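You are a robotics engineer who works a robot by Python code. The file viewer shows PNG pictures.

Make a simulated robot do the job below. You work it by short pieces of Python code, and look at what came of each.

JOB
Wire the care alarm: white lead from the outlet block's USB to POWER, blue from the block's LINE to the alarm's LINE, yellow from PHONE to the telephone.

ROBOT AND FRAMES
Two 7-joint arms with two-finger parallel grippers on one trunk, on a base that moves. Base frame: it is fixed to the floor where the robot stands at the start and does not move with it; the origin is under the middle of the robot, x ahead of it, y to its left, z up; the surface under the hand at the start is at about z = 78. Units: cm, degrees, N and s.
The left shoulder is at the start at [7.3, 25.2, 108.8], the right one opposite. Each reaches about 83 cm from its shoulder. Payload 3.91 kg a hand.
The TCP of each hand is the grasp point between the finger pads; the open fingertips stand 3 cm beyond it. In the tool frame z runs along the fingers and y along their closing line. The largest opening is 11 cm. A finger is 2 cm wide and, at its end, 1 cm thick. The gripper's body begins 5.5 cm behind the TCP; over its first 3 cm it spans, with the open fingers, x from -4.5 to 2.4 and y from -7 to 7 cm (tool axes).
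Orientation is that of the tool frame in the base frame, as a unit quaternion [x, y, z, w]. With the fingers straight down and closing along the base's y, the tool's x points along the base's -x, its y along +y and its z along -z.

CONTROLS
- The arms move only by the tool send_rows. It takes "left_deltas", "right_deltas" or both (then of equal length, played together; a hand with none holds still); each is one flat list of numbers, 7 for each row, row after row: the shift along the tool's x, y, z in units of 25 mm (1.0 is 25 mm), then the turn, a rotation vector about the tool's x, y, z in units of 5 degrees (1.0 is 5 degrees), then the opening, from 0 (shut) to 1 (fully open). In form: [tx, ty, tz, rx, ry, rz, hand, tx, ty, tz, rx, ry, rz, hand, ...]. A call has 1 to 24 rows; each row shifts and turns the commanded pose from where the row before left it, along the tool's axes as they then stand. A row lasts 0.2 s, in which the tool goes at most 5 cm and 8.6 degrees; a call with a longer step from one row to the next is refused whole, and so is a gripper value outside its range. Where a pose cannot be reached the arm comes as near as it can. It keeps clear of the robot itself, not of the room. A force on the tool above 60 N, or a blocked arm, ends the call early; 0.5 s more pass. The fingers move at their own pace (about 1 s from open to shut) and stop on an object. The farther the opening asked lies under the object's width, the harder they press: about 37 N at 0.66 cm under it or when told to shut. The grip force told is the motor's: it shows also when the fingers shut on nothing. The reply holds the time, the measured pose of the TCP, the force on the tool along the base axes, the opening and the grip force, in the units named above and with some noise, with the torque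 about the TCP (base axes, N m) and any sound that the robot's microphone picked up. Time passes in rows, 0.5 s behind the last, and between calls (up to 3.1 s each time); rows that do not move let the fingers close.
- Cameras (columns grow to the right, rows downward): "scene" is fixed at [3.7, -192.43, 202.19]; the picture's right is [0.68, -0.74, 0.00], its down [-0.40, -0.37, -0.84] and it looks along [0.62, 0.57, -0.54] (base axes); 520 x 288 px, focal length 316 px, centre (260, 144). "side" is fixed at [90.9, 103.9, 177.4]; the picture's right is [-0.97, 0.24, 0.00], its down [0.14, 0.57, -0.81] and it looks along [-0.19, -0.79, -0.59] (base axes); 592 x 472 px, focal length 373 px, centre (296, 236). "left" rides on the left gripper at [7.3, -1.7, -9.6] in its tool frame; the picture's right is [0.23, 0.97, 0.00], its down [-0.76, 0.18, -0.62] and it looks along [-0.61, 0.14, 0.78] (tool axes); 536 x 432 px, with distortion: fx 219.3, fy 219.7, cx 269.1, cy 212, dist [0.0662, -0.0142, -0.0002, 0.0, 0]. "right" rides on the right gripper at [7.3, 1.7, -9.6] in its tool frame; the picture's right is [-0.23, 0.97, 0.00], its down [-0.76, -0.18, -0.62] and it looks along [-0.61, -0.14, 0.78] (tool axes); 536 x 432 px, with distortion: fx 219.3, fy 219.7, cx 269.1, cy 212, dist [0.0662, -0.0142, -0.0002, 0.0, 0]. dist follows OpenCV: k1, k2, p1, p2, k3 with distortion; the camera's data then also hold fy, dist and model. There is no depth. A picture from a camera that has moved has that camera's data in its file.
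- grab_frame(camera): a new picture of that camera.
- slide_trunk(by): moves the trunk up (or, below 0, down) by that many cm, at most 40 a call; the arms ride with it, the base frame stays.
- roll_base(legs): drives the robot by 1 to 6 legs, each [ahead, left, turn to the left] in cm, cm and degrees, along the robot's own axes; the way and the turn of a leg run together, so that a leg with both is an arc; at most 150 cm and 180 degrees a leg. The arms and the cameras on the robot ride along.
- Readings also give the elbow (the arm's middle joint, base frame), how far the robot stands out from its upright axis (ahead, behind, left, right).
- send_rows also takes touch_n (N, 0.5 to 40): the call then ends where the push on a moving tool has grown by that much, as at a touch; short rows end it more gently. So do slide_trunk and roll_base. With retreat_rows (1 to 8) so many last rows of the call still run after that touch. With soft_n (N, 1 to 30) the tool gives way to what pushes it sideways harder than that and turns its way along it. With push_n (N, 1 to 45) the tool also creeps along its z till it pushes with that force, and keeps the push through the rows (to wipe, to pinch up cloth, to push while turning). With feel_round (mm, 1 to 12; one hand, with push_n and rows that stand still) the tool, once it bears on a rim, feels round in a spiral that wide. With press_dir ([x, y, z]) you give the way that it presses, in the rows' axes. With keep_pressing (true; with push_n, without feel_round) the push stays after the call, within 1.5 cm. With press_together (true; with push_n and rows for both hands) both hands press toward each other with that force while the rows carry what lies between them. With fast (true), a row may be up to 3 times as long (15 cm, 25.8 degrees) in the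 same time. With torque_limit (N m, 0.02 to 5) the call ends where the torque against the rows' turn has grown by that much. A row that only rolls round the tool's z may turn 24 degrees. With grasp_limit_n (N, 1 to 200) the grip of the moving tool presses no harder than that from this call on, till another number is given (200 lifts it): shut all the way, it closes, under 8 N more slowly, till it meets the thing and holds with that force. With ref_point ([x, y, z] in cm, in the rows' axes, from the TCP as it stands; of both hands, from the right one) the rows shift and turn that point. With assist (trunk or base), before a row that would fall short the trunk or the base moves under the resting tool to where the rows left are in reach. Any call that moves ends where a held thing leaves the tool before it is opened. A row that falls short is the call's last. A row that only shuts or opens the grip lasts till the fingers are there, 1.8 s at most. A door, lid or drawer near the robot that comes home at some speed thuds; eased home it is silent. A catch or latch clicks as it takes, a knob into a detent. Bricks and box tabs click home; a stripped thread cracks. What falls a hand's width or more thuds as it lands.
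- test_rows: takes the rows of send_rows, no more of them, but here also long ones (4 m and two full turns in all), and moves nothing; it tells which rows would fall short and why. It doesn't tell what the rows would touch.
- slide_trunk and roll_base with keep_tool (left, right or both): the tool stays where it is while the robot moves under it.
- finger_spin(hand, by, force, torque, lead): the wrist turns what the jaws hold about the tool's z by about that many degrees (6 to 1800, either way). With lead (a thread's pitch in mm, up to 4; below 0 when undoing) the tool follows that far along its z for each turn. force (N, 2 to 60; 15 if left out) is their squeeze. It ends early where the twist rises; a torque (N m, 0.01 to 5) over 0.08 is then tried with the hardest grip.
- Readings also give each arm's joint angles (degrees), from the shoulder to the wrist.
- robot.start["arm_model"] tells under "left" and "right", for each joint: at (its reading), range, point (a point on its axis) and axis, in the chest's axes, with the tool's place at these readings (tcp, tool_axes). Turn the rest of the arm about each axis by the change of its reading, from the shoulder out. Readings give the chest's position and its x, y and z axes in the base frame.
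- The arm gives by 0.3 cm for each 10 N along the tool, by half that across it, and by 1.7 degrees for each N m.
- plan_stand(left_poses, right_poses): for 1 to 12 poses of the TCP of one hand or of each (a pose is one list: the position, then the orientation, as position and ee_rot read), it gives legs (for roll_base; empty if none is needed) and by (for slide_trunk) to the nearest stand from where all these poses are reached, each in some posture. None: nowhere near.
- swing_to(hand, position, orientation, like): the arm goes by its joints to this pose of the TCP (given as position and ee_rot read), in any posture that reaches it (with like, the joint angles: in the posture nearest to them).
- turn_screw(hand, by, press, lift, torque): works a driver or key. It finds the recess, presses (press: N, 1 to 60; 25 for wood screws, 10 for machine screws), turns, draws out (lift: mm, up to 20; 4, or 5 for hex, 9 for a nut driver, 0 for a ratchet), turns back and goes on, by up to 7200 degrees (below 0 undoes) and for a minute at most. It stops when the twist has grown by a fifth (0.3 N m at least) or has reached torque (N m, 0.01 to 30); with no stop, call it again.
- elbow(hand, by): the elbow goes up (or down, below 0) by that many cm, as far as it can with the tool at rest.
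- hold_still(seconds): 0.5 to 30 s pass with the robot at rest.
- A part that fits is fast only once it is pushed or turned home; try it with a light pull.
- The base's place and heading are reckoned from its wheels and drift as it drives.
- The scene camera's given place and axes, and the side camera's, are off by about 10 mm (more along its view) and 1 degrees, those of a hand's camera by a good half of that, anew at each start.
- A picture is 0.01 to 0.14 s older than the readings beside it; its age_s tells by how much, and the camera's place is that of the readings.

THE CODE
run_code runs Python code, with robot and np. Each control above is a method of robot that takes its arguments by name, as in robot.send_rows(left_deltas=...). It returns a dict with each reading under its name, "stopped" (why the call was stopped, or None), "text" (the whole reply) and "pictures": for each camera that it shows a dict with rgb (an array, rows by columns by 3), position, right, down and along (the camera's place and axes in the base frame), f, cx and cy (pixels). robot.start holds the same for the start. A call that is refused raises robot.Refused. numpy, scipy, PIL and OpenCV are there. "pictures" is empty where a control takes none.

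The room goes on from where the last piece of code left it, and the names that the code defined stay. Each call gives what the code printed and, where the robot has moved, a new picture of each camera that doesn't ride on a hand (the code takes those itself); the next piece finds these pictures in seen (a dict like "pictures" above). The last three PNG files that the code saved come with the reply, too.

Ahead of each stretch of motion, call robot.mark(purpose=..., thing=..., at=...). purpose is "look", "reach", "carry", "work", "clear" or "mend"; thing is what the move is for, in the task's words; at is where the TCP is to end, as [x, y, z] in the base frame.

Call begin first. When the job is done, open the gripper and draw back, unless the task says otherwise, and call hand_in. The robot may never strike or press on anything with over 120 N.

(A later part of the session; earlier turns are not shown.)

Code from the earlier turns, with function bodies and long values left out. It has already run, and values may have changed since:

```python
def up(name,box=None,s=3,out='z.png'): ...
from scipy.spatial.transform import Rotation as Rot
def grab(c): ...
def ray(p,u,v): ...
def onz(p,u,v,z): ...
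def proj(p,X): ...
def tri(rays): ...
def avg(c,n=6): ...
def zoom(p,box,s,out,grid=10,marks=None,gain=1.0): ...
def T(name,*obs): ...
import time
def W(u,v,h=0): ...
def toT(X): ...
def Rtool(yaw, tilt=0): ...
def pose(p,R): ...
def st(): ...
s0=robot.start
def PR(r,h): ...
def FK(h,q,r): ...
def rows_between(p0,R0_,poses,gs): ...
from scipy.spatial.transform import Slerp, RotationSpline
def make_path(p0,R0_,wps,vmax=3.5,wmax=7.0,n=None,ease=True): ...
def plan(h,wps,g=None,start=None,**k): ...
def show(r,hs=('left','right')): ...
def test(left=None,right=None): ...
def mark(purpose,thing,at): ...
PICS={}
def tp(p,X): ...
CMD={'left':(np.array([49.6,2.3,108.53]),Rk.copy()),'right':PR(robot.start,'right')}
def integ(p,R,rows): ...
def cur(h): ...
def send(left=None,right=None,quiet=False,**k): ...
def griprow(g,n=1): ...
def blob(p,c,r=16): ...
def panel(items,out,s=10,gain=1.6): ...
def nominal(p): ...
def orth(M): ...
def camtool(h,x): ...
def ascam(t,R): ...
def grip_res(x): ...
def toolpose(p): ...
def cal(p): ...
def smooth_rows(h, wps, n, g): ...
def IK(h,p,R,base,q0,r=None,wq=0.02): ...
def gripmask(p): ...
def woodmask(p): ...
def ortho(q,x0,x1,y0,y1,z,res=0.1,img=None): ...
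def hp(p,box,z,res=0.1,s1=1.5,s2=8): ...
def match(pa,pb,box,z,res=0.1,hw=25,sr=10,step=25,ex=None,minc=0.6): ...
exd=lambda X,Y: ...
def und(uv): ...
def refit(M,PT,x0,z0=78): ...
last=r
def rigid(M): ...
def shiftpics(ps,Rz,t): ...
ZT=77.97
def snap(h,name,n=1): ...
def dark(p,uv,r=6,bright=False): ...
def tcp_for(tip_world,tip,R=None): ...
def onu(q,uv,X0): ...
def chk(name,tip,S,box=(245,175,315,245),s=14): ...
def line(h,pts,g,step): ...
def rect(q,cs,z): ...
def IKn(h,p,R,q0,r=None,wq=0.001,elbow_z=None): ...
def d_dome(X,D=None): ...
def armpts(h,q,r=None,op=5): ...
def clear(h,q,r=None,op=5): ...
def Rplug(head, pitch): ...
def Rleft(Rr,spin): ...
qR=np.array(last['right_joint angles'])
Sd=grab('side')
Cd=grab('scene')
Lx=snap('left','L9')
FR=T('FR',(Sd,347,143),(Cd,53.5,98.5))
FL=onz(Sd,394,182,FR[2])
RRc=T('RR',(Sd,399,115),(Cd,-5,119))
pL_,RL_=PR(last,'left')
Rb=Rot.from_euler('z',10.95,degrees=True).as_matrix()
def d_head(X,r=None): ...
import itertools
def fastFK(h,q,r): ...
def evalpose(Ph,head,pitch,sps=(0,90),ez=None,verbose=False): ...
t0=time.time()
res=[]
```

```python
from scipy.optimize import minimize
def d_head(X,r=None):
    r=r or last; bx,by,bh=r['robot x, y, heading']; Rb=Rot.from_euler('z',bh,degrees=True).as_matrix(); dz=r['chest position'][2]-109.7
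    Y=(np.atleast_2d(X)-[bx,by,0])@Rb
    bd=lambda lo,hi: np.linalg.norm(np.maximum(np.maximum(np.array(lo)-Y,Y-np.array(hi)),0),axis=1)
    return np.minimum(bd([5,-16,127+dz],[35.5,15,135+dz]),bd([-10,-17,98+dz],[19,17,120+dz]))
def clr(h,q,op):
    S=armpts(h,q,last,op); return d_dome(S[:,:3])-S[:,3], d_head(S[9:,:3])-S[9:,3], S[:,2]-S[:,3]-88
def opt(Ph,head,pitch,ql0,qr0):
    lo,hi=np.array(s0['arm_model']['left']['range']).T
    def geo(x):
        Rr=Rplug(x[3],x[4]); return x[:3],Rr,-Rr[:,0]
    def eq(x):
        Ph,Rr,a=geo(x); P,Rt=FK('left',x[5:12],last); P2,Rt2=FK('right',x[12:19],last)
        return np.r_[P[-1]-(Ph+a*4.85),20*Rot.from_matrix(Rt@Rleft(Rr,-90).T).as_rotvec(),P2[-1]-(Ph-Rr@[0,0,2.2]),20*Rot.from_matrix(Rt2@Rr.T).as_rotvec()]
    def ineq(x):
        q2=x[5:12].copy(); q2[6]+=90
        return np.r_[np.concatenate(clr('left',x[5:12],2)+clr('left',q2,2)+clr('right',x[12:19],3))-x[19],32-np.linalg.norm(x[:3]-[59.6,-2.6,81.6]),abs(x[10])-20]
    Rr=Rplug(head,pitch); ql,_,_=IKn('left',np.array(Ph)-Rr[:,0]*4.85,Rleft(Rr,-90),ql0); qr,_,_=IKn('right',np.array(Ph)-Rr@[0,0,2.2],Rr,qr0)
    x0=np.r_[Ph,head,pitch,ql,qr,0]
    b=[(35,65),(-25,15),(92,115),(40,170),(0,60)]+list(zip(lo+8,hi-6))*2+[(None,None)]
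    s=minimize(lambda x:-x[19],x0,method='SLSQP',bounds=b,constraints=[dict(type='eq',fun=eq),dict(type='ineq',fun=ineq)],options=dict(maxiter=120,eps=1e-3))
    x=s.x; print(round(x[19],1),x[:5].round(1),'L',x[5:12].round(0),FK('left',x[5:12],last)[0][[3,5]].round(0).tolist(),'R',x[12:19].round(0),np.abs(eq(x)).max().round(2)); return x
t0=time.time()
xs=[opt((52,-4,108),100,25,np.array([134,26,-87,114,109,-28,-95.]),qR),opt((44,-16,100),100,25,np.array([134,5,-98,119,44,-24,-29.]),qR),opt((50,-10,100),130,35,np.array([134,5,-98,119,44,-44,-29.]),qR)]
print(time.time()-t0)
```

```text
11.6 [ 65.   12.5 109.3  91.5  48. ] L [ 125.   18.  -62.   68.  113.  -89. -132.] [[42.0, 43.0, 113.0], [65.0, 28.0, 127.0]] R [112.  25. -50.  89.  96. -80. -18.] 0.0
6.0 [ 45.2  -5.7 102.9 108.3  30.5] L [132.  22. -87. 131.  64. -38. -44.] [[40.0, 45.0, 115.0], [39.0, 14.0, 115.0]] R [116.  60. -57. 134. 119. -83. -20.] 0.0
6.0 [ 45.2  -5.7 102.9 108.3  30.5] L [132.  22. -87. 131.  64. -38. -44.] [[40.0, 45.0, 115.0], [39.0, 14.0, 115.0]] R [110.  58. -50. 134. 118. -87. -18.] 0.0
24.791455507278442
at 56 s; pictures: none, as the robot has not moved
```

```python
R14=PICS['R14']; q=cal(R14); zt_=ZT+1.6
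a=onz(q,279.8,167,zt_); b=onz(q,285.8,197.5,zt_); d=b-a; hA=np.degrees(np.arctan2(d[1],d[0])); RA=Rtool(hA); yA=RA[:,1]; aA=-RA[:,0]
rear=onz(q,286,164.5,zt_); front=onz(q,292.5,200,zt_); print(hA,(front-rear)@aA, (onz(q,299.5,195,zt_)-b)@yA)
Pc=a+0.55*yA; Pc+=aA*((rear-Pc)@aA+1.1)
GA=np.r_[Pc[:2],ZT+3.15]; print(GA,CMD['right'][0])
mark('reach','white lead, its USB plug',GA)
rows=np.vstack([smooth_rows('right',[(GA+[0,0,1.0],RA),(GA,RA)],5,0.25),griprow(0)])
r=send(right=rows)
p=snap('right','R15'); q=cal(p); zoom(p,(230,130,330,240),10,'z1.png',gain=1.1,marks=proj(cal(p),tp(p,[[-2.65,0,2.35-0.6],[-1.75,0,2.35-0.82],[1.1,0,2.35-0.82]])))
```

```text
63.087475102395665 2.7336872635009217 0.9449688035267974
[ 51.66 -16.86  81.12] [ 52.54 -17.57  82.3 ]
t 58.1 stopped None
right p [ 51.68 -16.8   81.12] T [-14.68   2.09   3.12] head 63.2 z [ 0.01 -0.   -1.  ] F [-0.4, 0.6, 0.3] op 0.77 gf 36.9 
   q [95.4, 64.9, -79.3, 130.9, 73.7, -87.7, 13.1] elb [41.43, -45.71, 102.31]
["right joints allow a turn about the tool's z of: [160.0, -180.0]"] [9.19, 3.37, 10.9] [14.38, 4.11, 109.78]
  meas-cmd [0.02 0.06 0.  ] [-0.08 -0.32  0.16]
at 58 s; pictures: scene, side, z1.png
```

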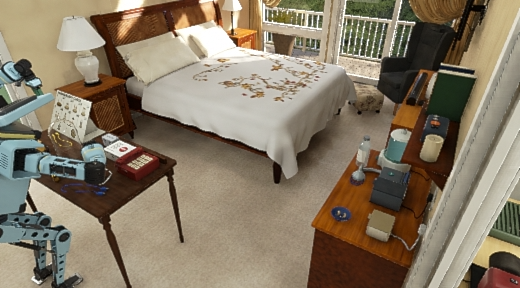

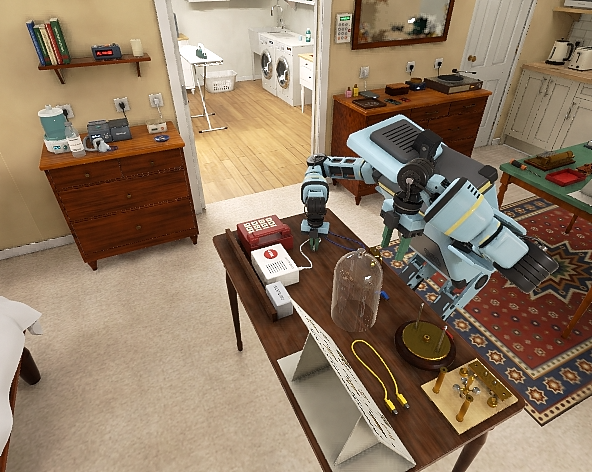

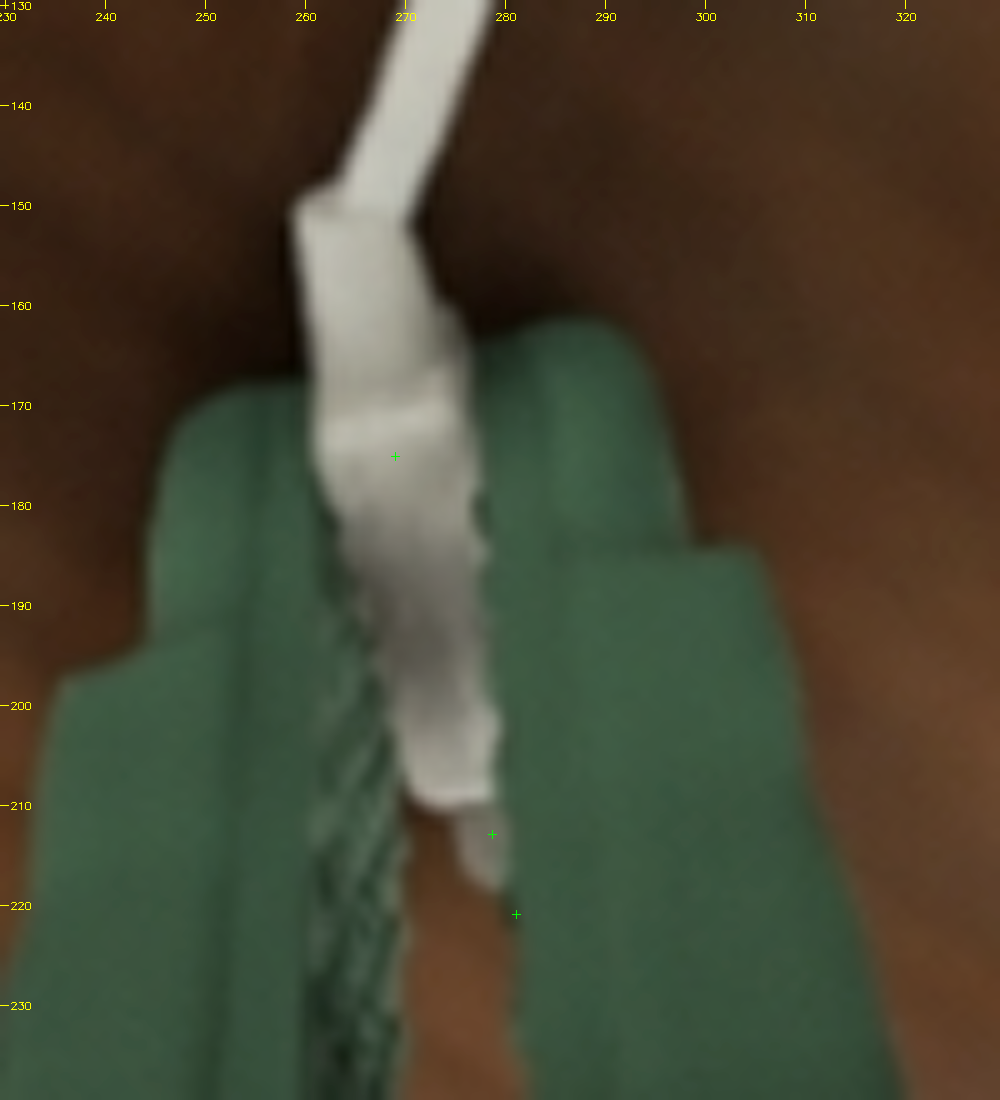

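```python
def simpath(h,rows,q0,op=3):
    p,R=CMD[h]; q=np.array(q0,float); out=[]
    for r_ in rows:
        p,R=integ(p,R,[r_]); q,e,P=IKn(h,p,R,q); c=clear(h,q,op=op); out.append((q.copy(),e,P[3],c))
    return out
def report(o):
    print(' min dome',min(x[3]['dome'] for x in o),'head',min(x[3]['head'] for x in o),'err',round(max(x[1] for x in o),2),'end q',o[-1][0].round(0),'elb',o[-1][2],'q6',[int(x[0][5]) for x in o[::3]])
qL=np.array(last['left_joint angles']); qR=np.array(last['right_joint angles'])
CMD['left']=PR(last,'left')
def handover(Ph,head,pitch):
    Rr=Rplug(head,pitch); a=-Rr[:,0]; Ph=np.array(Ph,float)
    return Ph-Rr@[0,0,2.35],Rr,a,Rleft(Rr,0)
for Ph,head,pitch in [((60,0,104),80,45),((61,3,105),85,48),((58,0,106),78,45),((62,0,104),85,50)]:
    pr,Rr,a,Rl=handover(Ph,head,pitch); pl=np.array(Ph)+a*(2.45+3+3)
    print(Ph,head,pitch,pl)
    mid=Slerp([0,1],Rot.from_matrix([CMD['left'][1],Rl]))(0.45).as_matrix()
    rl=smooth_rows('left',[(np.array([60,26,117.]),mid),(pl,Rl)],24,0.2); report(simpath('left',rl,qL)); print(' maxrot',np.linalg.norm(rl[:,3:6],axis=1).max()*5)
    c=CMD['right'][0]
    rr=smooth_rows('right',[(c+[0.5,1.5,5],CMD['right'][1]),(pr,Rr)],24,0); report(simpath('right',rr,qR))
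    for ez in (108,113,118):
        ql,e,P=IKn('left',np.array(Ph)+a*4.7,Rl,np.array([125,10,-62,70,113,-80,-42.]),elbow_z=ez); print('   ',ez,ql.round(0),round(e,2),clear('left',ql,op=2))
```

```text
(60, 0, 104) 80 45 [ 61.04   5.88 109.98]
 min dome 9.1 head 3.2 err 0.0 end q [136.  14. -88.  73. 138. -71. 126.] elb [ 41.56  40.17 117.66] q6 [-111, -110, -109, -107, -102, -92, -81, -72]
 maxrot 5.274520429547323
 min dome 15.5 head 10.0 err 0.0 end q [109.  53. -56. 118.  99. -70.  -5.] elb [ 47.07 -40.83 105.94] q6 [-87, -90, -92, -88, -83, -78, -73, -70]
    108 [117.   7. -62.  75. 110. -82. 138.] 0.0 {'dome': 2.5, 'head': 11.6, 'table': 23.6}
    113 [127.  11. -78.  75. 125. -72. 133.] 0.0 {'dome': 5.2, 'head': 9.5, 'table': 24.3}
    118 [137.  12. -94.  75. 141. -65. 125.] 0.0 {'dome': 7.3, 'head': 7.0, 'table': 24.3}
(61, 3, 105) 85 48 [ 61.49   8.63 111.28]
 min dome 9.4 head 2.9 err 0.0 end q [139.  17. -89.  75. 136. -72. 131.] elb [ 40.48  41.83 118.98] q6 [-111, -110, -108, -106, -101, -91, -81, -73]
 maxrot 5.418280884398602
 min dome 13.7 head 10.1 err 0.0 end q [109.  48. -56. 112. 101. -69. -11.] elb [ 48.86 -38.22 105.44] q6 [-87, -90, -92, -87, -82, -77, -72, -70]
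    108 [ 127.   20.  -75.  103.   90.  -62. -172.] 9.52 {'dome': 5.6, 'head': 4.4, 'table': 24.3}
    113 [ 127.   20.  -75.  104.   90.  -61. -172.] 9.52 {'dome': 5.7, 'head': 4.4, 'table': 24.3}
    118 [ 127.   21.  -76.  104.   90.  -61. -172.] 9.52 {'dome': 5.7, 'head': 4.4, 'table': 24.3}
(58, 0, 106) 78 45 [ 59.24   5.84 111.98]
 min dome 8.9 head 3.3 err 0.0 end q [138.  15. -87.  75. 140. -72. 127.] elb [ 41.04  40.61 118.79] q6 [-111, -110, -109, -108, -103, -93, -82, -74]
 maxrot 5.181463381067093
 min dome 15.4 head 7.4 err 0.0 end q [111.  54. -55. 121.  99. -71.   1.] elb [ 46.96 -41.08 107.  ] q6 [-87, -90, -92, -88, -83, -79, -74, -71]
    108 [117.   7. -58.  78. 109. -86. 141.] 0.0 {'dome': 2.9, 'head': 10.4, 'table': 23.6}
    113 [127.  11. -74.  78. 124. -76. 136.] 0.0 {'dome': 5.9, 'head': 8.6, 'table': 24.3}
    118 [137.  13. -89.  78. 139. -67. 128.] 0.0 {'dome': 8.1, 'head': 6.3, 'table': 24.3}
(62, 0, 104) 85 50 [ 62.47   5.41 110.47]
 min dome 9.8 head 3.0 err 0.0 end q [139.  11. -89.  70. 134. -72. 132.] elb [ 41.67  38.51 119.06] q6 [-111, -110, -109, -106, -101, -91, -81, -73]
 maxrot 5.358232083776251
 min dome 16.4 head 12.5 err 0.0 end q [106.  53. -55. 112. 105. -67. -18.] elb [ 46.94 -40.8  104.81] q6 [-87, -90, -92, -86, -80, -75, -70, -67]
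    108 [ 131.   16.  -82.  100.   90.  -56. -172.] 9.36 {'dome': 5.0, 'head': 5.0, 'table': 24.3}
    113 [ 131.   16.  -82.  100.   90.  -56. -172.] 9.36 {'dome': 5.1, 'head': 5.0, 'table': 24.3}
    118 [ 132.   16.  -83.  100.   90.  -55. -172.] 9.36 {'dome': 5.1, 'head': 4.9, 'table': 24.3}
at 58 s; pictures: none, as the robot has not moved
```

```python
HO=((61,1,104.5),82,47)
pr,Rr,a,Rl=handover(*HO); pl=np.array(HO[0])+a*(2.45+3+2.5)
for via,f in (([64,32,115.5],0.4),([65,30,114.5],0.45),([62,33,115],0.3)):
    mid=Slerp([0,1],Rot.from_matrix([CMD['left'][1],Rl]))(f).as_matrix()
    rl=smooth_rows('left',[(np.array(via,float),mid),(pl,Rl)],20,0.2); o=simpath('left',rl,qL); report(o); print([x[3]['head'] for x in o[::2]],np.linalg.norm(rl[:,3:6],axis=1).max()*5,np.linalg.norm(rl[:,:3],axis=1).max()*2.5)
```

```text
min dome 8.9 head 4.5 err 0.0 end q [136.  13. -86.  72. 135. -73. 129.] elb [ 41.67  39.92 117.6 ] q6 [-111, -110, -109, -108, -98, -83, -73]
[4.9, 4.5, 7.4, 12.7, 12.0, 11.7, 10.7, 9.4, 8.2, 7.4] 6.350162924254855 3.241172060262052
 min dome 9.3 head 4.5 err 0.0 end q [135.  13. -86.  72. 134. -73. 129.] elb [ 41.71  39.92 117.46] q6 [-111, -109, -109, -107, -98, -83, -73]
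[4.9, 4.5, 7.2, 12.4, 11.1, 10.9, 10.3, 9.3, 8.2, 7.5] 6.349338291982688 3.105149961299403
 min dome 7.3 head 4.5 err 0.0 end q [136.  13. -87.  72. 135. -72. 129.] elb [ 41.6   39.92 117.84] q6 [-111, -109, -108, -105, -95, -81, -73]
[4.9, 4.5, 7.2, 11.9, 12.7, 12.1, 10.9, 9.4, 8.1, 7.3] 6.760824516885729 3.1585226315919486
at 58 s; pictures: none, as the robot has not moved
```

```python
mid=Slerp([0,1],Rot.from_matrix([CMD['left'][1],Rl]))(0.42).as_matrix()
rl=smooth_rows('left',[(np.array([64.5,31,115.]),mid),(pl,Rl)],20,lambda n:list(np.linspace(0.45,0.2,n)))
c=CMD['right'][0]
rr=smooth_rows('right',[(c+[0.5,1.5,5],CMD['right'][1]),(pr,Rr)],20,0)
if test(left=rl,right=rr):
    mark('carry','white lead, its USB plug to the left hand for a quarter turn',pr)
    r=send(left=rl,right=rr)
    print(clear('left',r['left_joint angles']),clear('right',r['right_joint angles']))
    p=snap('right','R16'); pL1=snap('left','L10')
    tipA=np.array([-2.45,-0.08,2.35]); tw=tp(p,[tipA,tipA+[0.9,0,0],tipA+[0.9,0,-0.82],tipA+[0.9,0,0.82]])
    zoom(pL1,(200,80,340,230),8,'z1.png',marks=proj(cal(pL1),tw)); zoom(p,(200,130,360,280),7,'z2.png')
```

```text
TEST 20 every row is in reach
t 62.7 stopped None
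left p [ 61.8    6.42 110.21] T [-0.54 23.1  32.21] head 81.8 z [-0.1  -0.67 -0.73] F [0.6, -0.1, 0.3] op 2.15 gf 0.1 
   q [135.8, 13.1, -85.5, 71.3, 134.0, -73.7, 129.5] elb [41.77, 39.95, 117.38]
right p [ 60.74  -0.57 106.02] T [-2.84 16.41 28.02] head 82.0 z [ 0.11  0.72 -0.69] F [0.2, 0.7, -0.4] op 0.77 gf 36.9 
   q [109.8, 51.2, -56.6, 114.6, 100.7, -69.0, -8.6] elb [47.57, -40.07, 105.88]
["left joints allow a turn about the tool's z of: [310.0, -60.0]", "right joints allow a turn about the tool's z of: [180.0, -160.0]"] [9.19, 3.37, 11.0] [14.45, 4.0, 109.5]
  meas-cmd [ 0.05  0.05 -0.1 ] [ 0.28  0.05 -0.22]
  meas-cmd [-0.02  0.13 -0.08] [-0.32 -0.3  -0.01]
{'dome': 9.2, 'head': 7.2, 'table': 24.0} {'dome': 14.6, 'head': 10.5, 'table': 21.2}
at 63 s; pictures: scene, side, z1.png, z2.png
```

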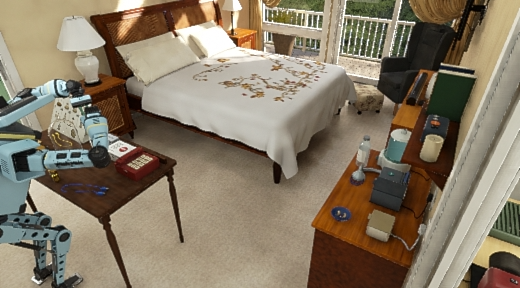

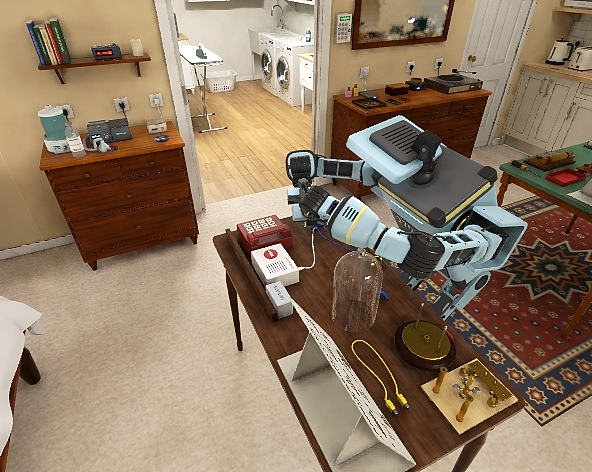

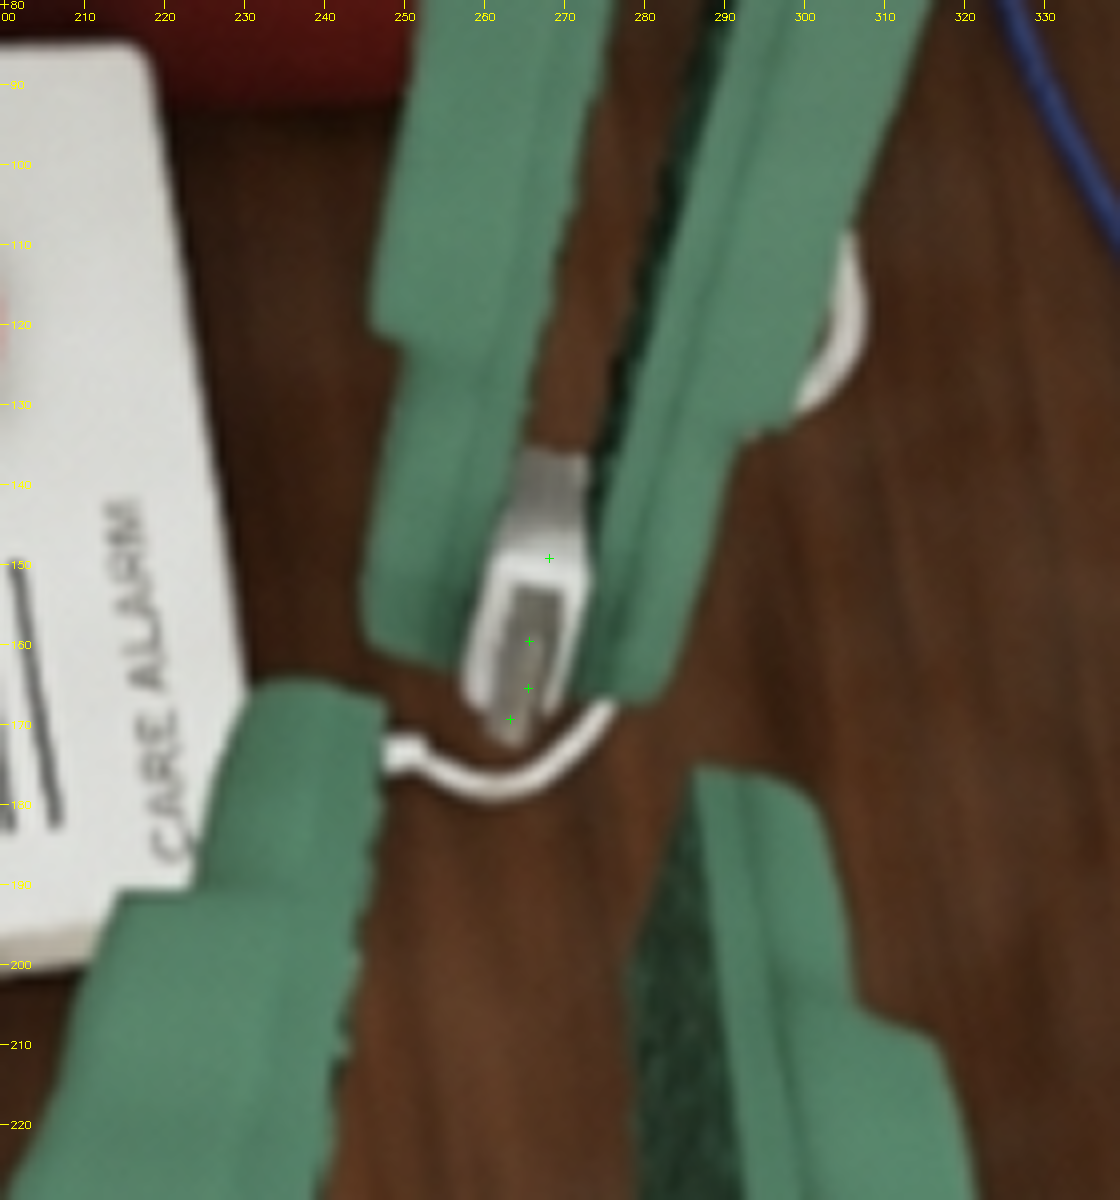

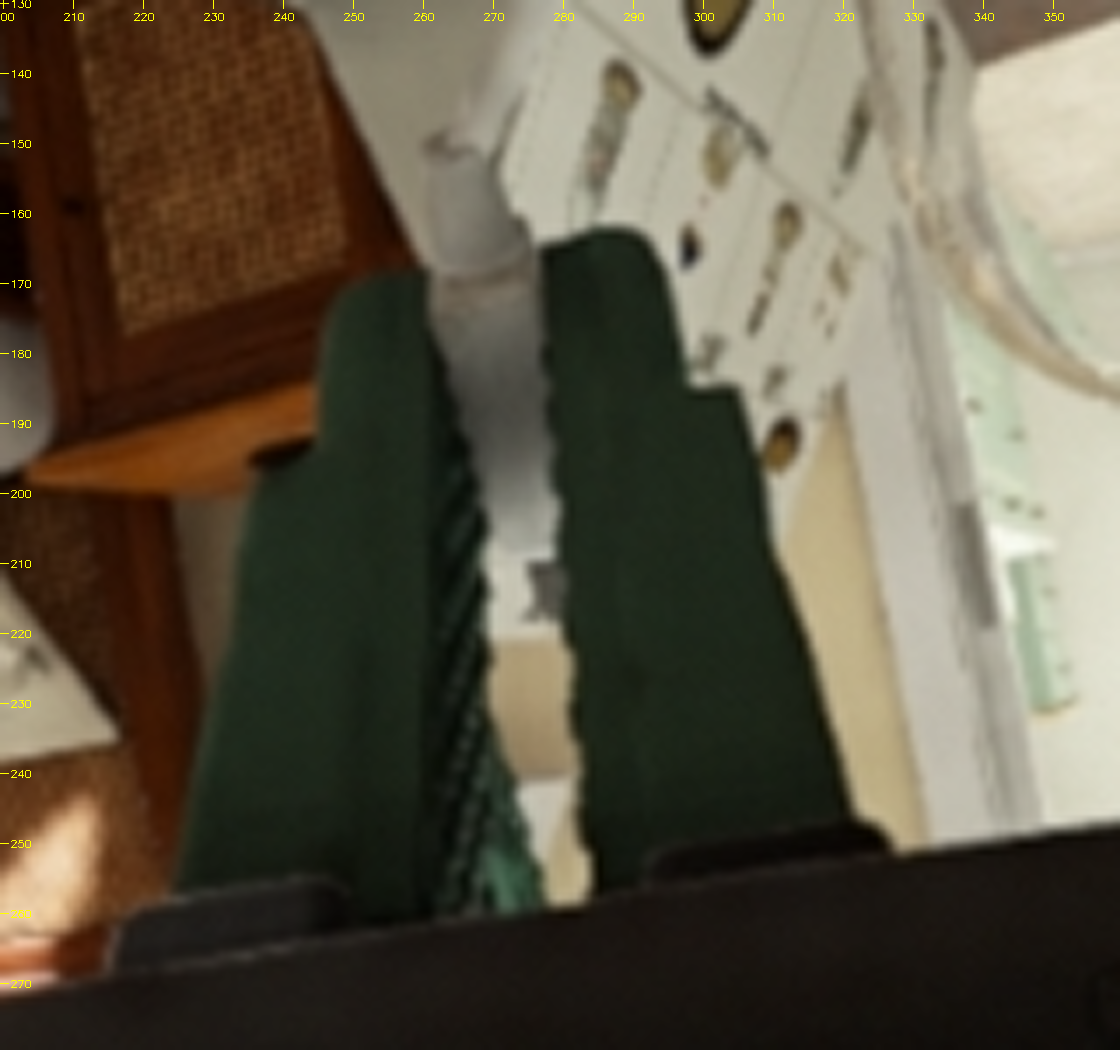

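```python
R16=PICS['R16']; L10=PICS['L10']
def inleft(X): return L10['tool'][1].T@(X-L10['tool'][0])
bf=inleft(tp(R16,tipA+[0.9,0,0])[0]); print('body front in left tool',bf, 'rel rot',np.degrees(Rot.from_matrix(L10['tool'][1].T@Rleft(R16['tool'][1],0)).as_rotvec()))
d=np.array([bf[0],bf[1]-0.06,bf[2]-3.13])
mark('reach','white lead, tip of its USB plug',CMD['left'][0]+CMD['left'][1]@d)
rows=smooth_rows('left',[(CMD['left'][0]+CMD['left'][1]@d,CMD['left'][1])],6,0.16)
r=send(left=rows,touch_n=4)
p=snap('right','R17'); pL1=snap('left','L11')
tw=tp(p,[tipA,tipA+[0.9,0,0],tipA+[0.9,0,-0.82],tipA+[0.9,0,0.82]])
print(pL1['tool'][1].T@(tw[1]-pL1['tool'][0]))
zoom(pL1,(220,130,320,230),10,'z1.png',marks=proj(cal(pL1),tw)); zoom(p,(230,150,330,250),10,'z2.png',gain=1.5)
```

```text
body front in left tool [0.05 0.09 6.37] rel rot [0.21 0.53 0.11]
t 64.6 stopped None
left p [ 61.31   4.3  108.01] T [-1.4  21.1  30.01] head 81.8 z [-0.1  -0.67 -0.73] F [0.6, -0.6, 0.1] op 1.73 gf 0.1 
   q [133.9, 11.6, -86.3, 73.3, 132.1, -70.1, 130.8] elb [42.51, 38.86, 116.28]
["left joints allow a turn about the tool's z of: [310.0, -50.0]"] [9.19, 3.37, 10.9] [14.45, 3.99, 109.5]
  meas-cmd [-0.1   0.15  0.03] [ 0.28  0.05 -0.22]
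[-0.01 -0.08  3.24]
at 65 s; pictures: scene, side, z1.png, z2.png
```

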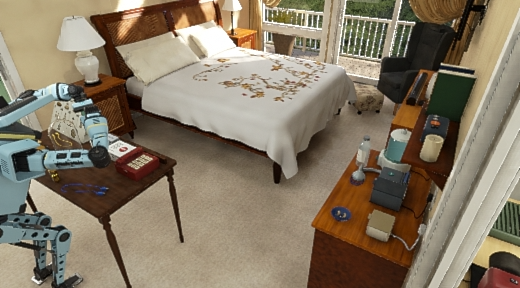

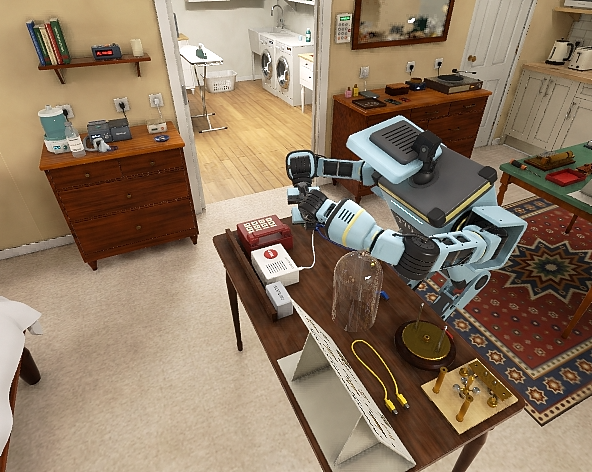

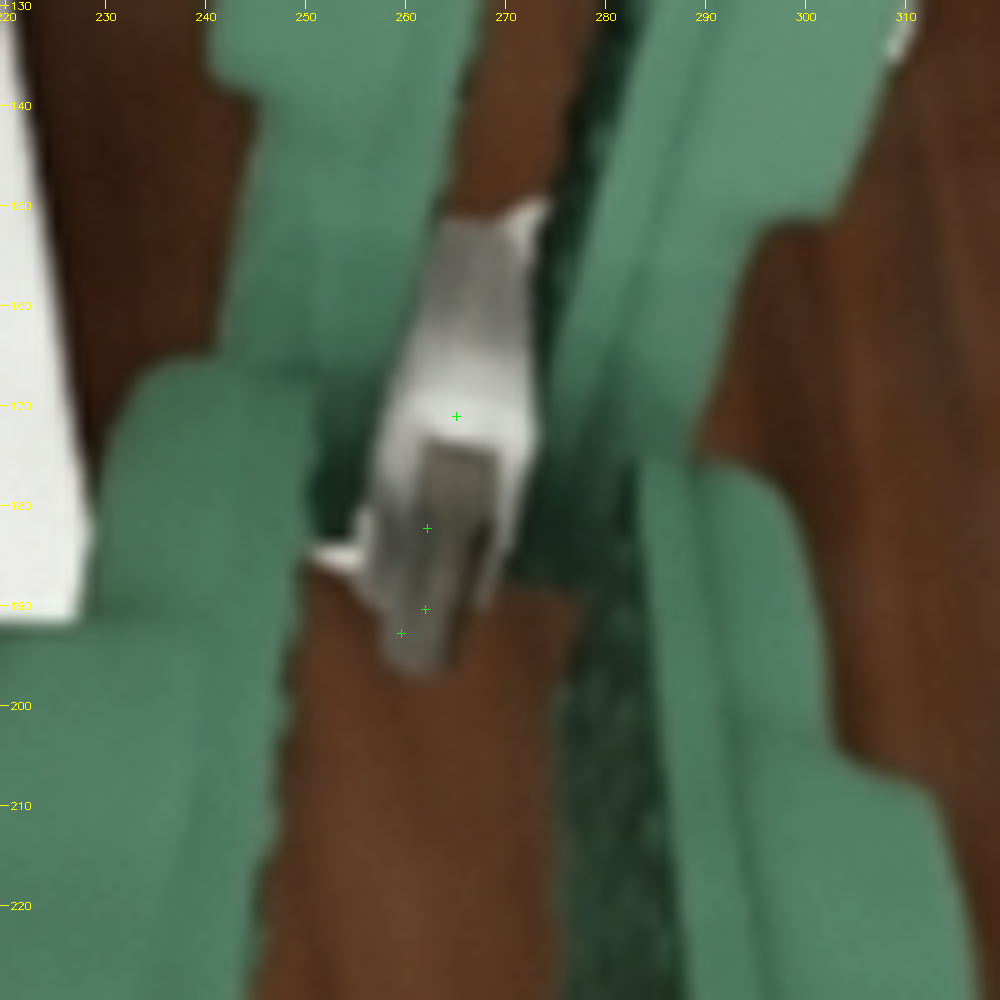

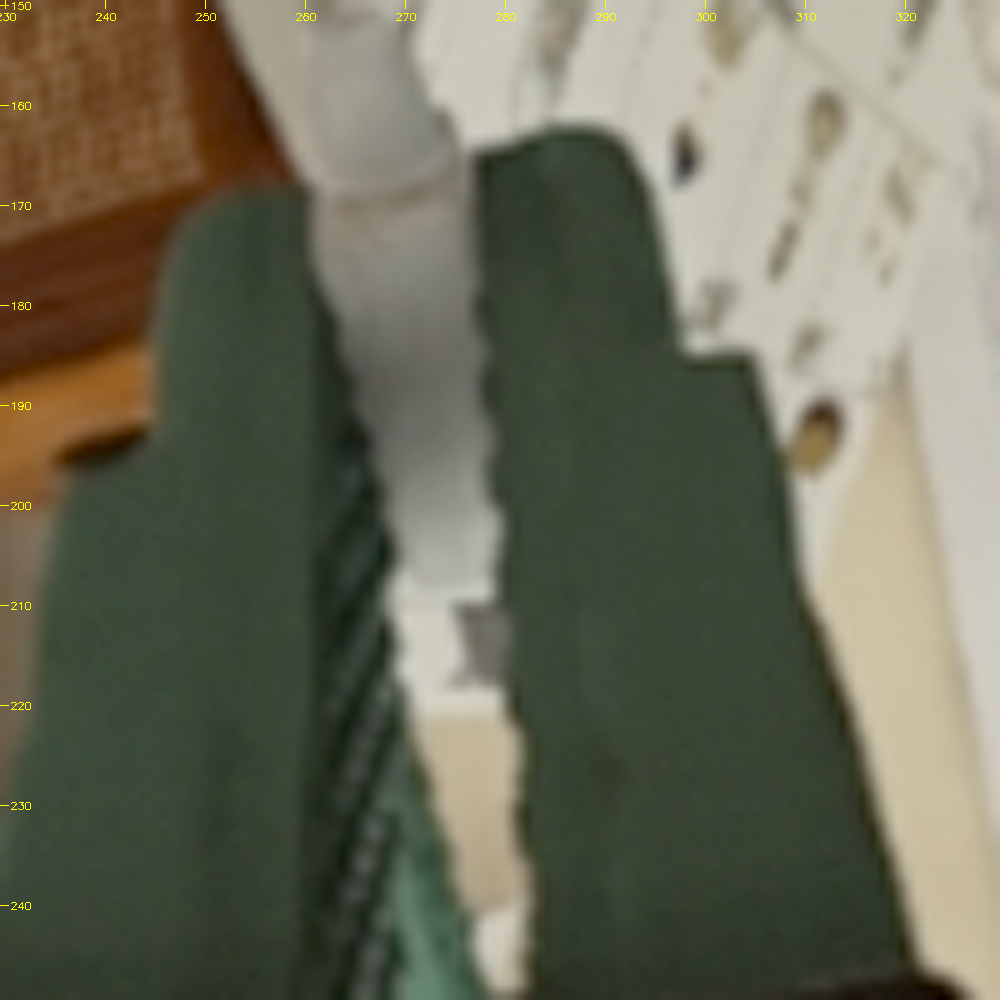

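```python
mark('work','white lead, a quarter turn of its USB plug',CMD['left'][0])
r=send(left=np.vstack([[0,0,0.05,0,0,0,0.12],griprow(0)])); show(r,['right'])
pL1=snap('left','L12'); zoom(pL1,(220,130,320,230),10,'z1.png')
```

```text
t 65.3 stopped None
left p [ 61.31   4.11 107.91] T [-1.44 20.91 29.91] head 82.1 z [-0.09 -0.67 -0.73] F [-0.2, -0.2, 0.0] op 0.31 gf 36.8 
   q [133.9, 11.7, -86.4, 73.7, 131.8, -69.7, 131.3] elb [42.51, 38.86, 116.28]
["left joints allow a turn about the tool's z of: [310.0, -50.0]"] [9.19, 3.36, 10.9] [14.45, 3.99, 109.5]
  meas-cmd [-0.09  0.05  0.02] [ 0.16 -0.08  0.09]
t 65.3 stopped None
right p [ 60.72  -0.62 106.02] T [-2.87 16.37 28.02] head 82.0 z [ 0.1   0.72 -0.68] F [0.0, -0.7, 0.2] op 0.77 gf 37.2 
   q [109.8, 51.3, -56.5, 114.7, 100.7, -69.0, -8.6] elb [47.8, -40.0, 105.7]
["left joints allow a turn about the tool's z of: [310.0, -50.0]"] [9.19, 3.36, 10.9] [14.45, 3.99, 109.5]
at 65 s; pictures: scene, side, z1.png
```

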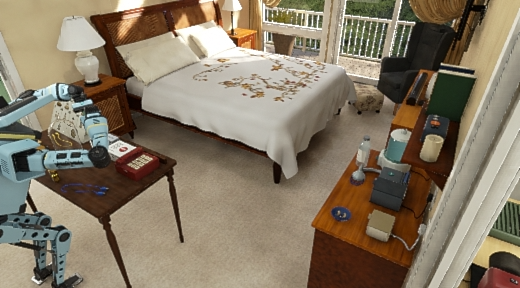

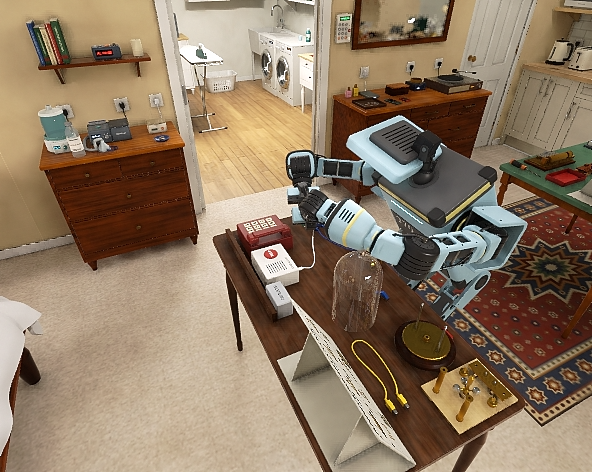

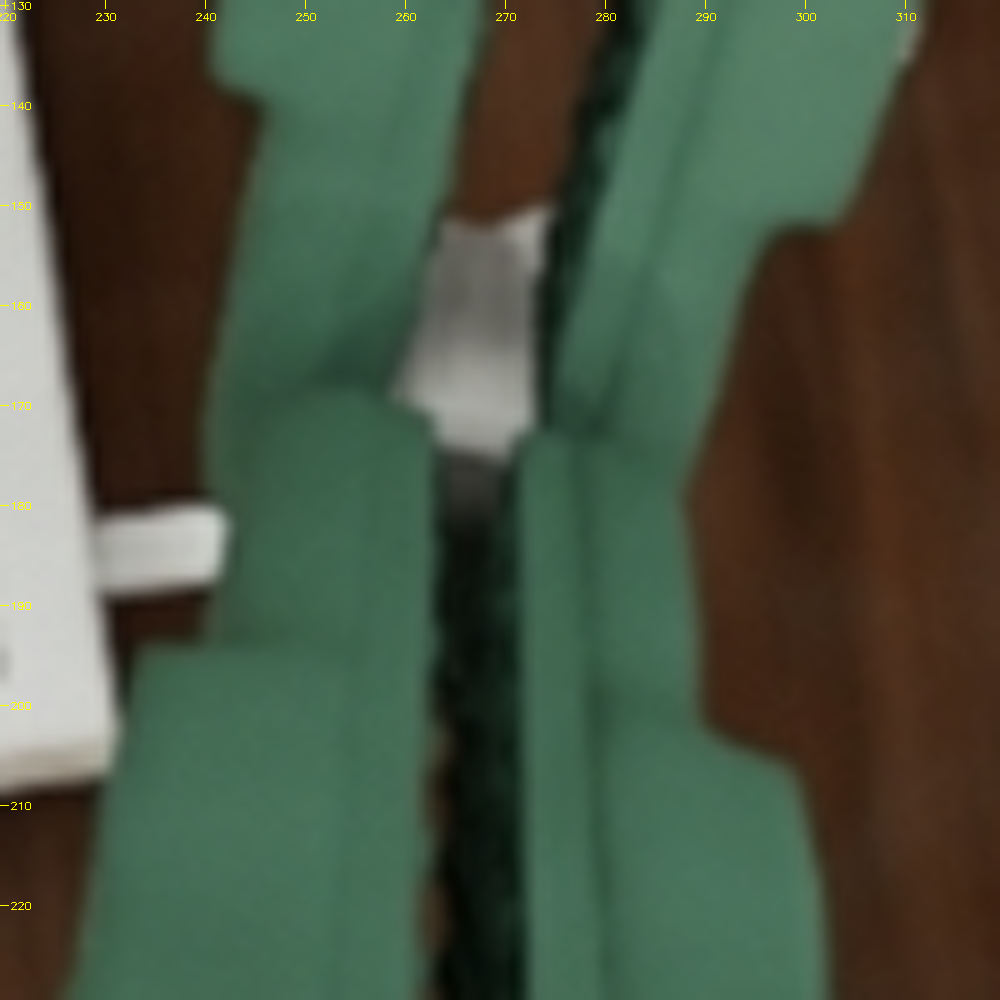

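```python
r=send(right=griprow(0.29),quiet=True)
w=np.array([4,8,11,13,14,13,12,9,6.]); w=w/w.sum()*90
rl=np.array([[0,0,0,0,0,x/5,0] for x in w])
rr=np.array([[0.15/2.5/len(w),0,0.12/2.5/len(w),0,0,0,0.29]]*len(w))
if test(left=rl,right=rr):
    r=send(left=rl,right=rr)
    p=snap('right','R18'); pL1=snap('left','L13')
    tw=tp(pL1,[[0,0,3.12],[0,0,3.12+2.8],[0,0,2.22]])
    print((tw-p['tool'][0])@p['tool'][1])
    zoom(pL1,(200,100,340,230),8,'z1.png',marks=proj(cal(pL1),tw)); zoom(p,(220,130,330,250),9,'z2.png',gain=1.5,marks=proj(cal(p),tw))
```

```text
meas-cmd [-0.03  0.1  -0.08] [-0.24 -0.16 -0.12]
TEST 9 every row is in reach
t 68.1 stopped None
left p [ 61.22   4.06 107.76] T [-1.54 20.88 29.76] head -7.9 z [-0.09 -0.67 -0.74] F [0.4, -0.2, -0.1] op 0.31 gf 37.0 
   q [126.9, 10.4, -74.7, 73.7, 120.5, -76.1, 46.3] elb [43.32, 38.53, 112.66]
right p [ 60.62  -0.77 105.98] T [-3.   16.24 27.98] head 82.0 z [ 0.11  0.72 -0.69] F [-0.1, -0.5, -0.6] op 3.2 gf 0.1 
   q [109.9, 51.4, -56.4, 114.8, 100.8, -69.1, -8.5] elb [47.85, -40.02, 105.4]
["left joints allow a turn about the tool's z of: [220.0, -140.0]", "right joints allow a turn about the tool's z of: [180.0, -160.0]"] [9.19, 3.37, 11.0] [14.45, 4.03, 109.41]
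  meas-cmd [-0.18 -0.   -0.13] [ 0.31 -0.04  0.12]
  meas-cmd [-0.14 -0.05  0.07] [-0.32 -0.3  -0.01]
[[-1.47 -0.06  2.35]
 [ 1.33 -0.05  2.36]
 [-2.37 -0.06  2.34]]
at 68 s; pictures: scene, side, z1.png, z2.png
```

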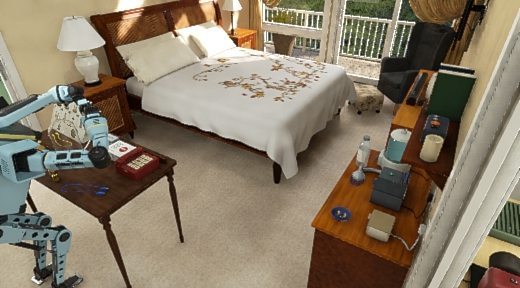

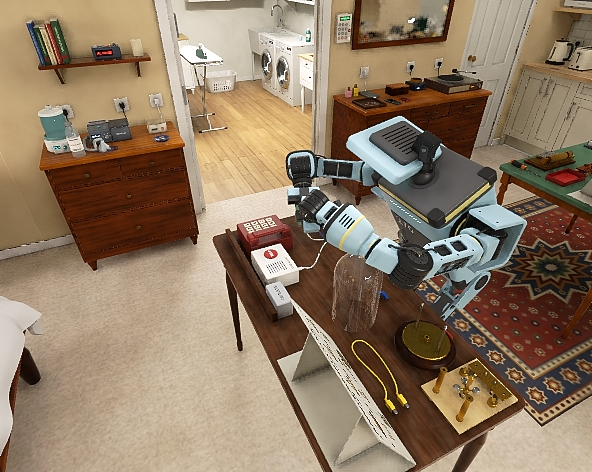

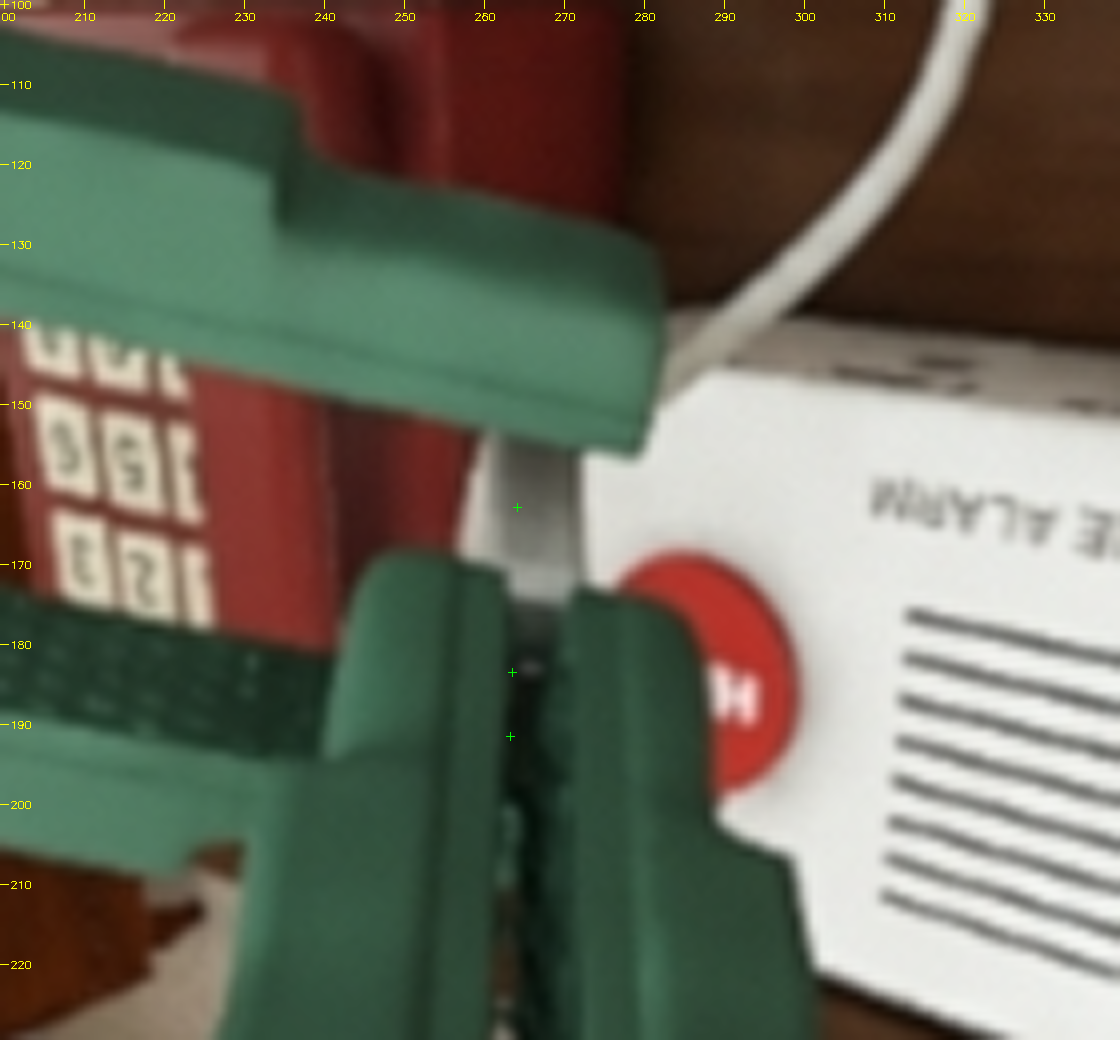

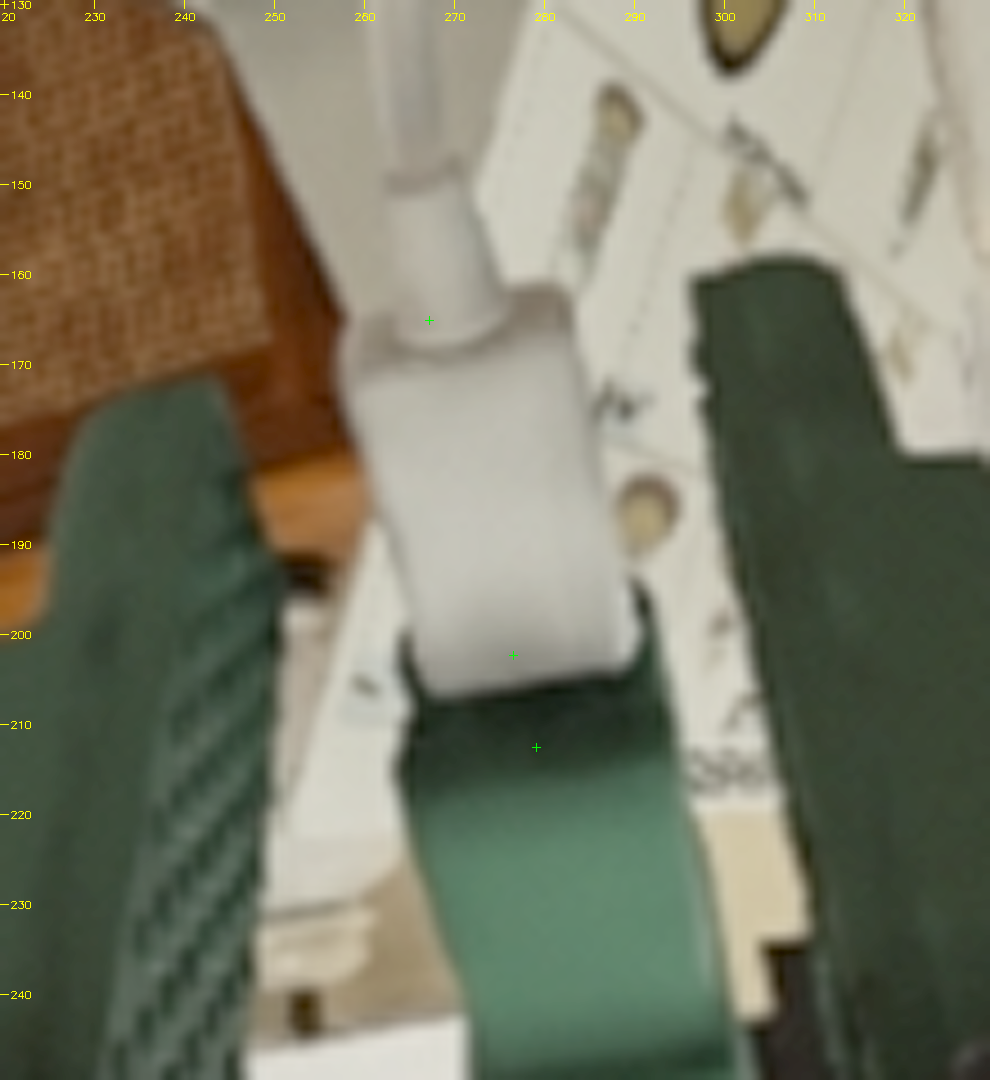

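```python
r=send(right=np.vstack([[0.2/2.5,-0.02/2.5,0.13/2.5,0,0,0,0.2],griprow(0)])); show(r,['left'])
pL1=snap('left','L14'); p=snap('right','R19')
tw=tp(pL1,[[0,0,3.12],[0,0,3.12+2.8],[0,0,2.22]]); print((tw-p['tool'][0])@p['tool'][1])
if 1.2<r['right_opening']<1.7:
    mark('clear','white lead, tip of its USB plug',[55,28,117])
    r=send(left=np.vstack([griprow(0.16),[0,0,-0.3,0,0,0,0.16],[0,0,-0.4,0,0,0,0.2],[0,0,-0.3,0,0,0,0.2]])); show(r,['right'])
    p=snap('right','R20'); pL1=snap('left','L15')
    tipA=np.array([-2.55,-0.05,2.22]); tw=tp(p,[tipA,tipA+[0.9,0,0],tipA+[3.7,0,0]])
    zoom(pL1,(215,110,325,210),10,'z1.png',marks=proj(cal(pL1),tw)); zoom(p,(230,140,330,240),10,'z2.png',gain=1.5,marks=proj(cal(p),tw))
```

```text
t 69.0 stopped None
right p [ 60.65  -0.69 105.73] T [-2.95 16.31 27.73] head 82.0 z [ 0.1   0.72 -0.68] F [-2.9, 1.7, 1.0] op 1.5 gf 36.7 
   q [109.6, 51.5, -56.4, 114.9, 100.8, -68.9, -8.8] elb [47.83, -40.37, 105.47]
["right joints allow a turn about the tool's z of: [180.0, -160.0]"] [9.19, 3.37, 10.9] [14.45, 4.03, 109.41]
  meas-cmd [-0.12  0.07  0.05] [-0.25 -0.23  0.02]
t 69.0 stopped None
left p [ 61.41   4.15 107.72] T [-1.33 20.93 29.72] head -7.7 z [-0.09 -0.67 -0.74] F [2.0, -0.6, -0.3] op 0.31 gf 37.1 
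   q [126.9, 10.4, -74.8, 73.7, 120.3, -75.9, 46.6] elb [43.32, 38.53, 112.66]
["right joints allow a turn about the tool's z of: [180.0, -160.0]"] [9.19, 3.37, 10.9] [14.45, 4.03, 109.41]
[[-1.67 -0.14  2.31]
 [ 1.13 -0.13  2.33]
 [-2.57 -0.14  2.3 ]]
t 70.5 stopped None
left p [ 61.58   5.77 109.58] T [-0.87 22.5  31.58] head -8.1 z [-0.1  -0.67 -0.74] F [0.3, -0.2, 1.0] op 2.24 gf 0.0 
   q [128.1, 11.3, -73.2, 72.0, 121.6, -79.2, 45.3] elb [42.95, 39.05, 113.47]
["left joints allow a turn about the tool's z of: [220.0, -140.0]"] [9.19, 3.37, 10.9] [14.45, 4.03, 109.41]
  meas-cmd [-0.06  0.02 -0.14] [ 0.31 -0.02 -0.14]
t 70.5 stopped None
right p [ 60.75  -0.75 105.87] T [-2.87 16.23 27.87] head 81.9 z [ 0.11  0.72 -0.68] F [-0.2, 0.3, 0.1] op 1.5 gf 37.1 
   q [109.6, 51.6, -56.4, 114.8, 100.7, -68.9, -8.8] elb [47.83, -40.37, 105.47]
["left joints allow a turn about the tool's z of: [220.0, -140.0]"] [9.19, 3.37, 10.9] [14.45, 4.03, 109.41]
at 71 s; pictures: scene, side, z1.png, z2.png
```

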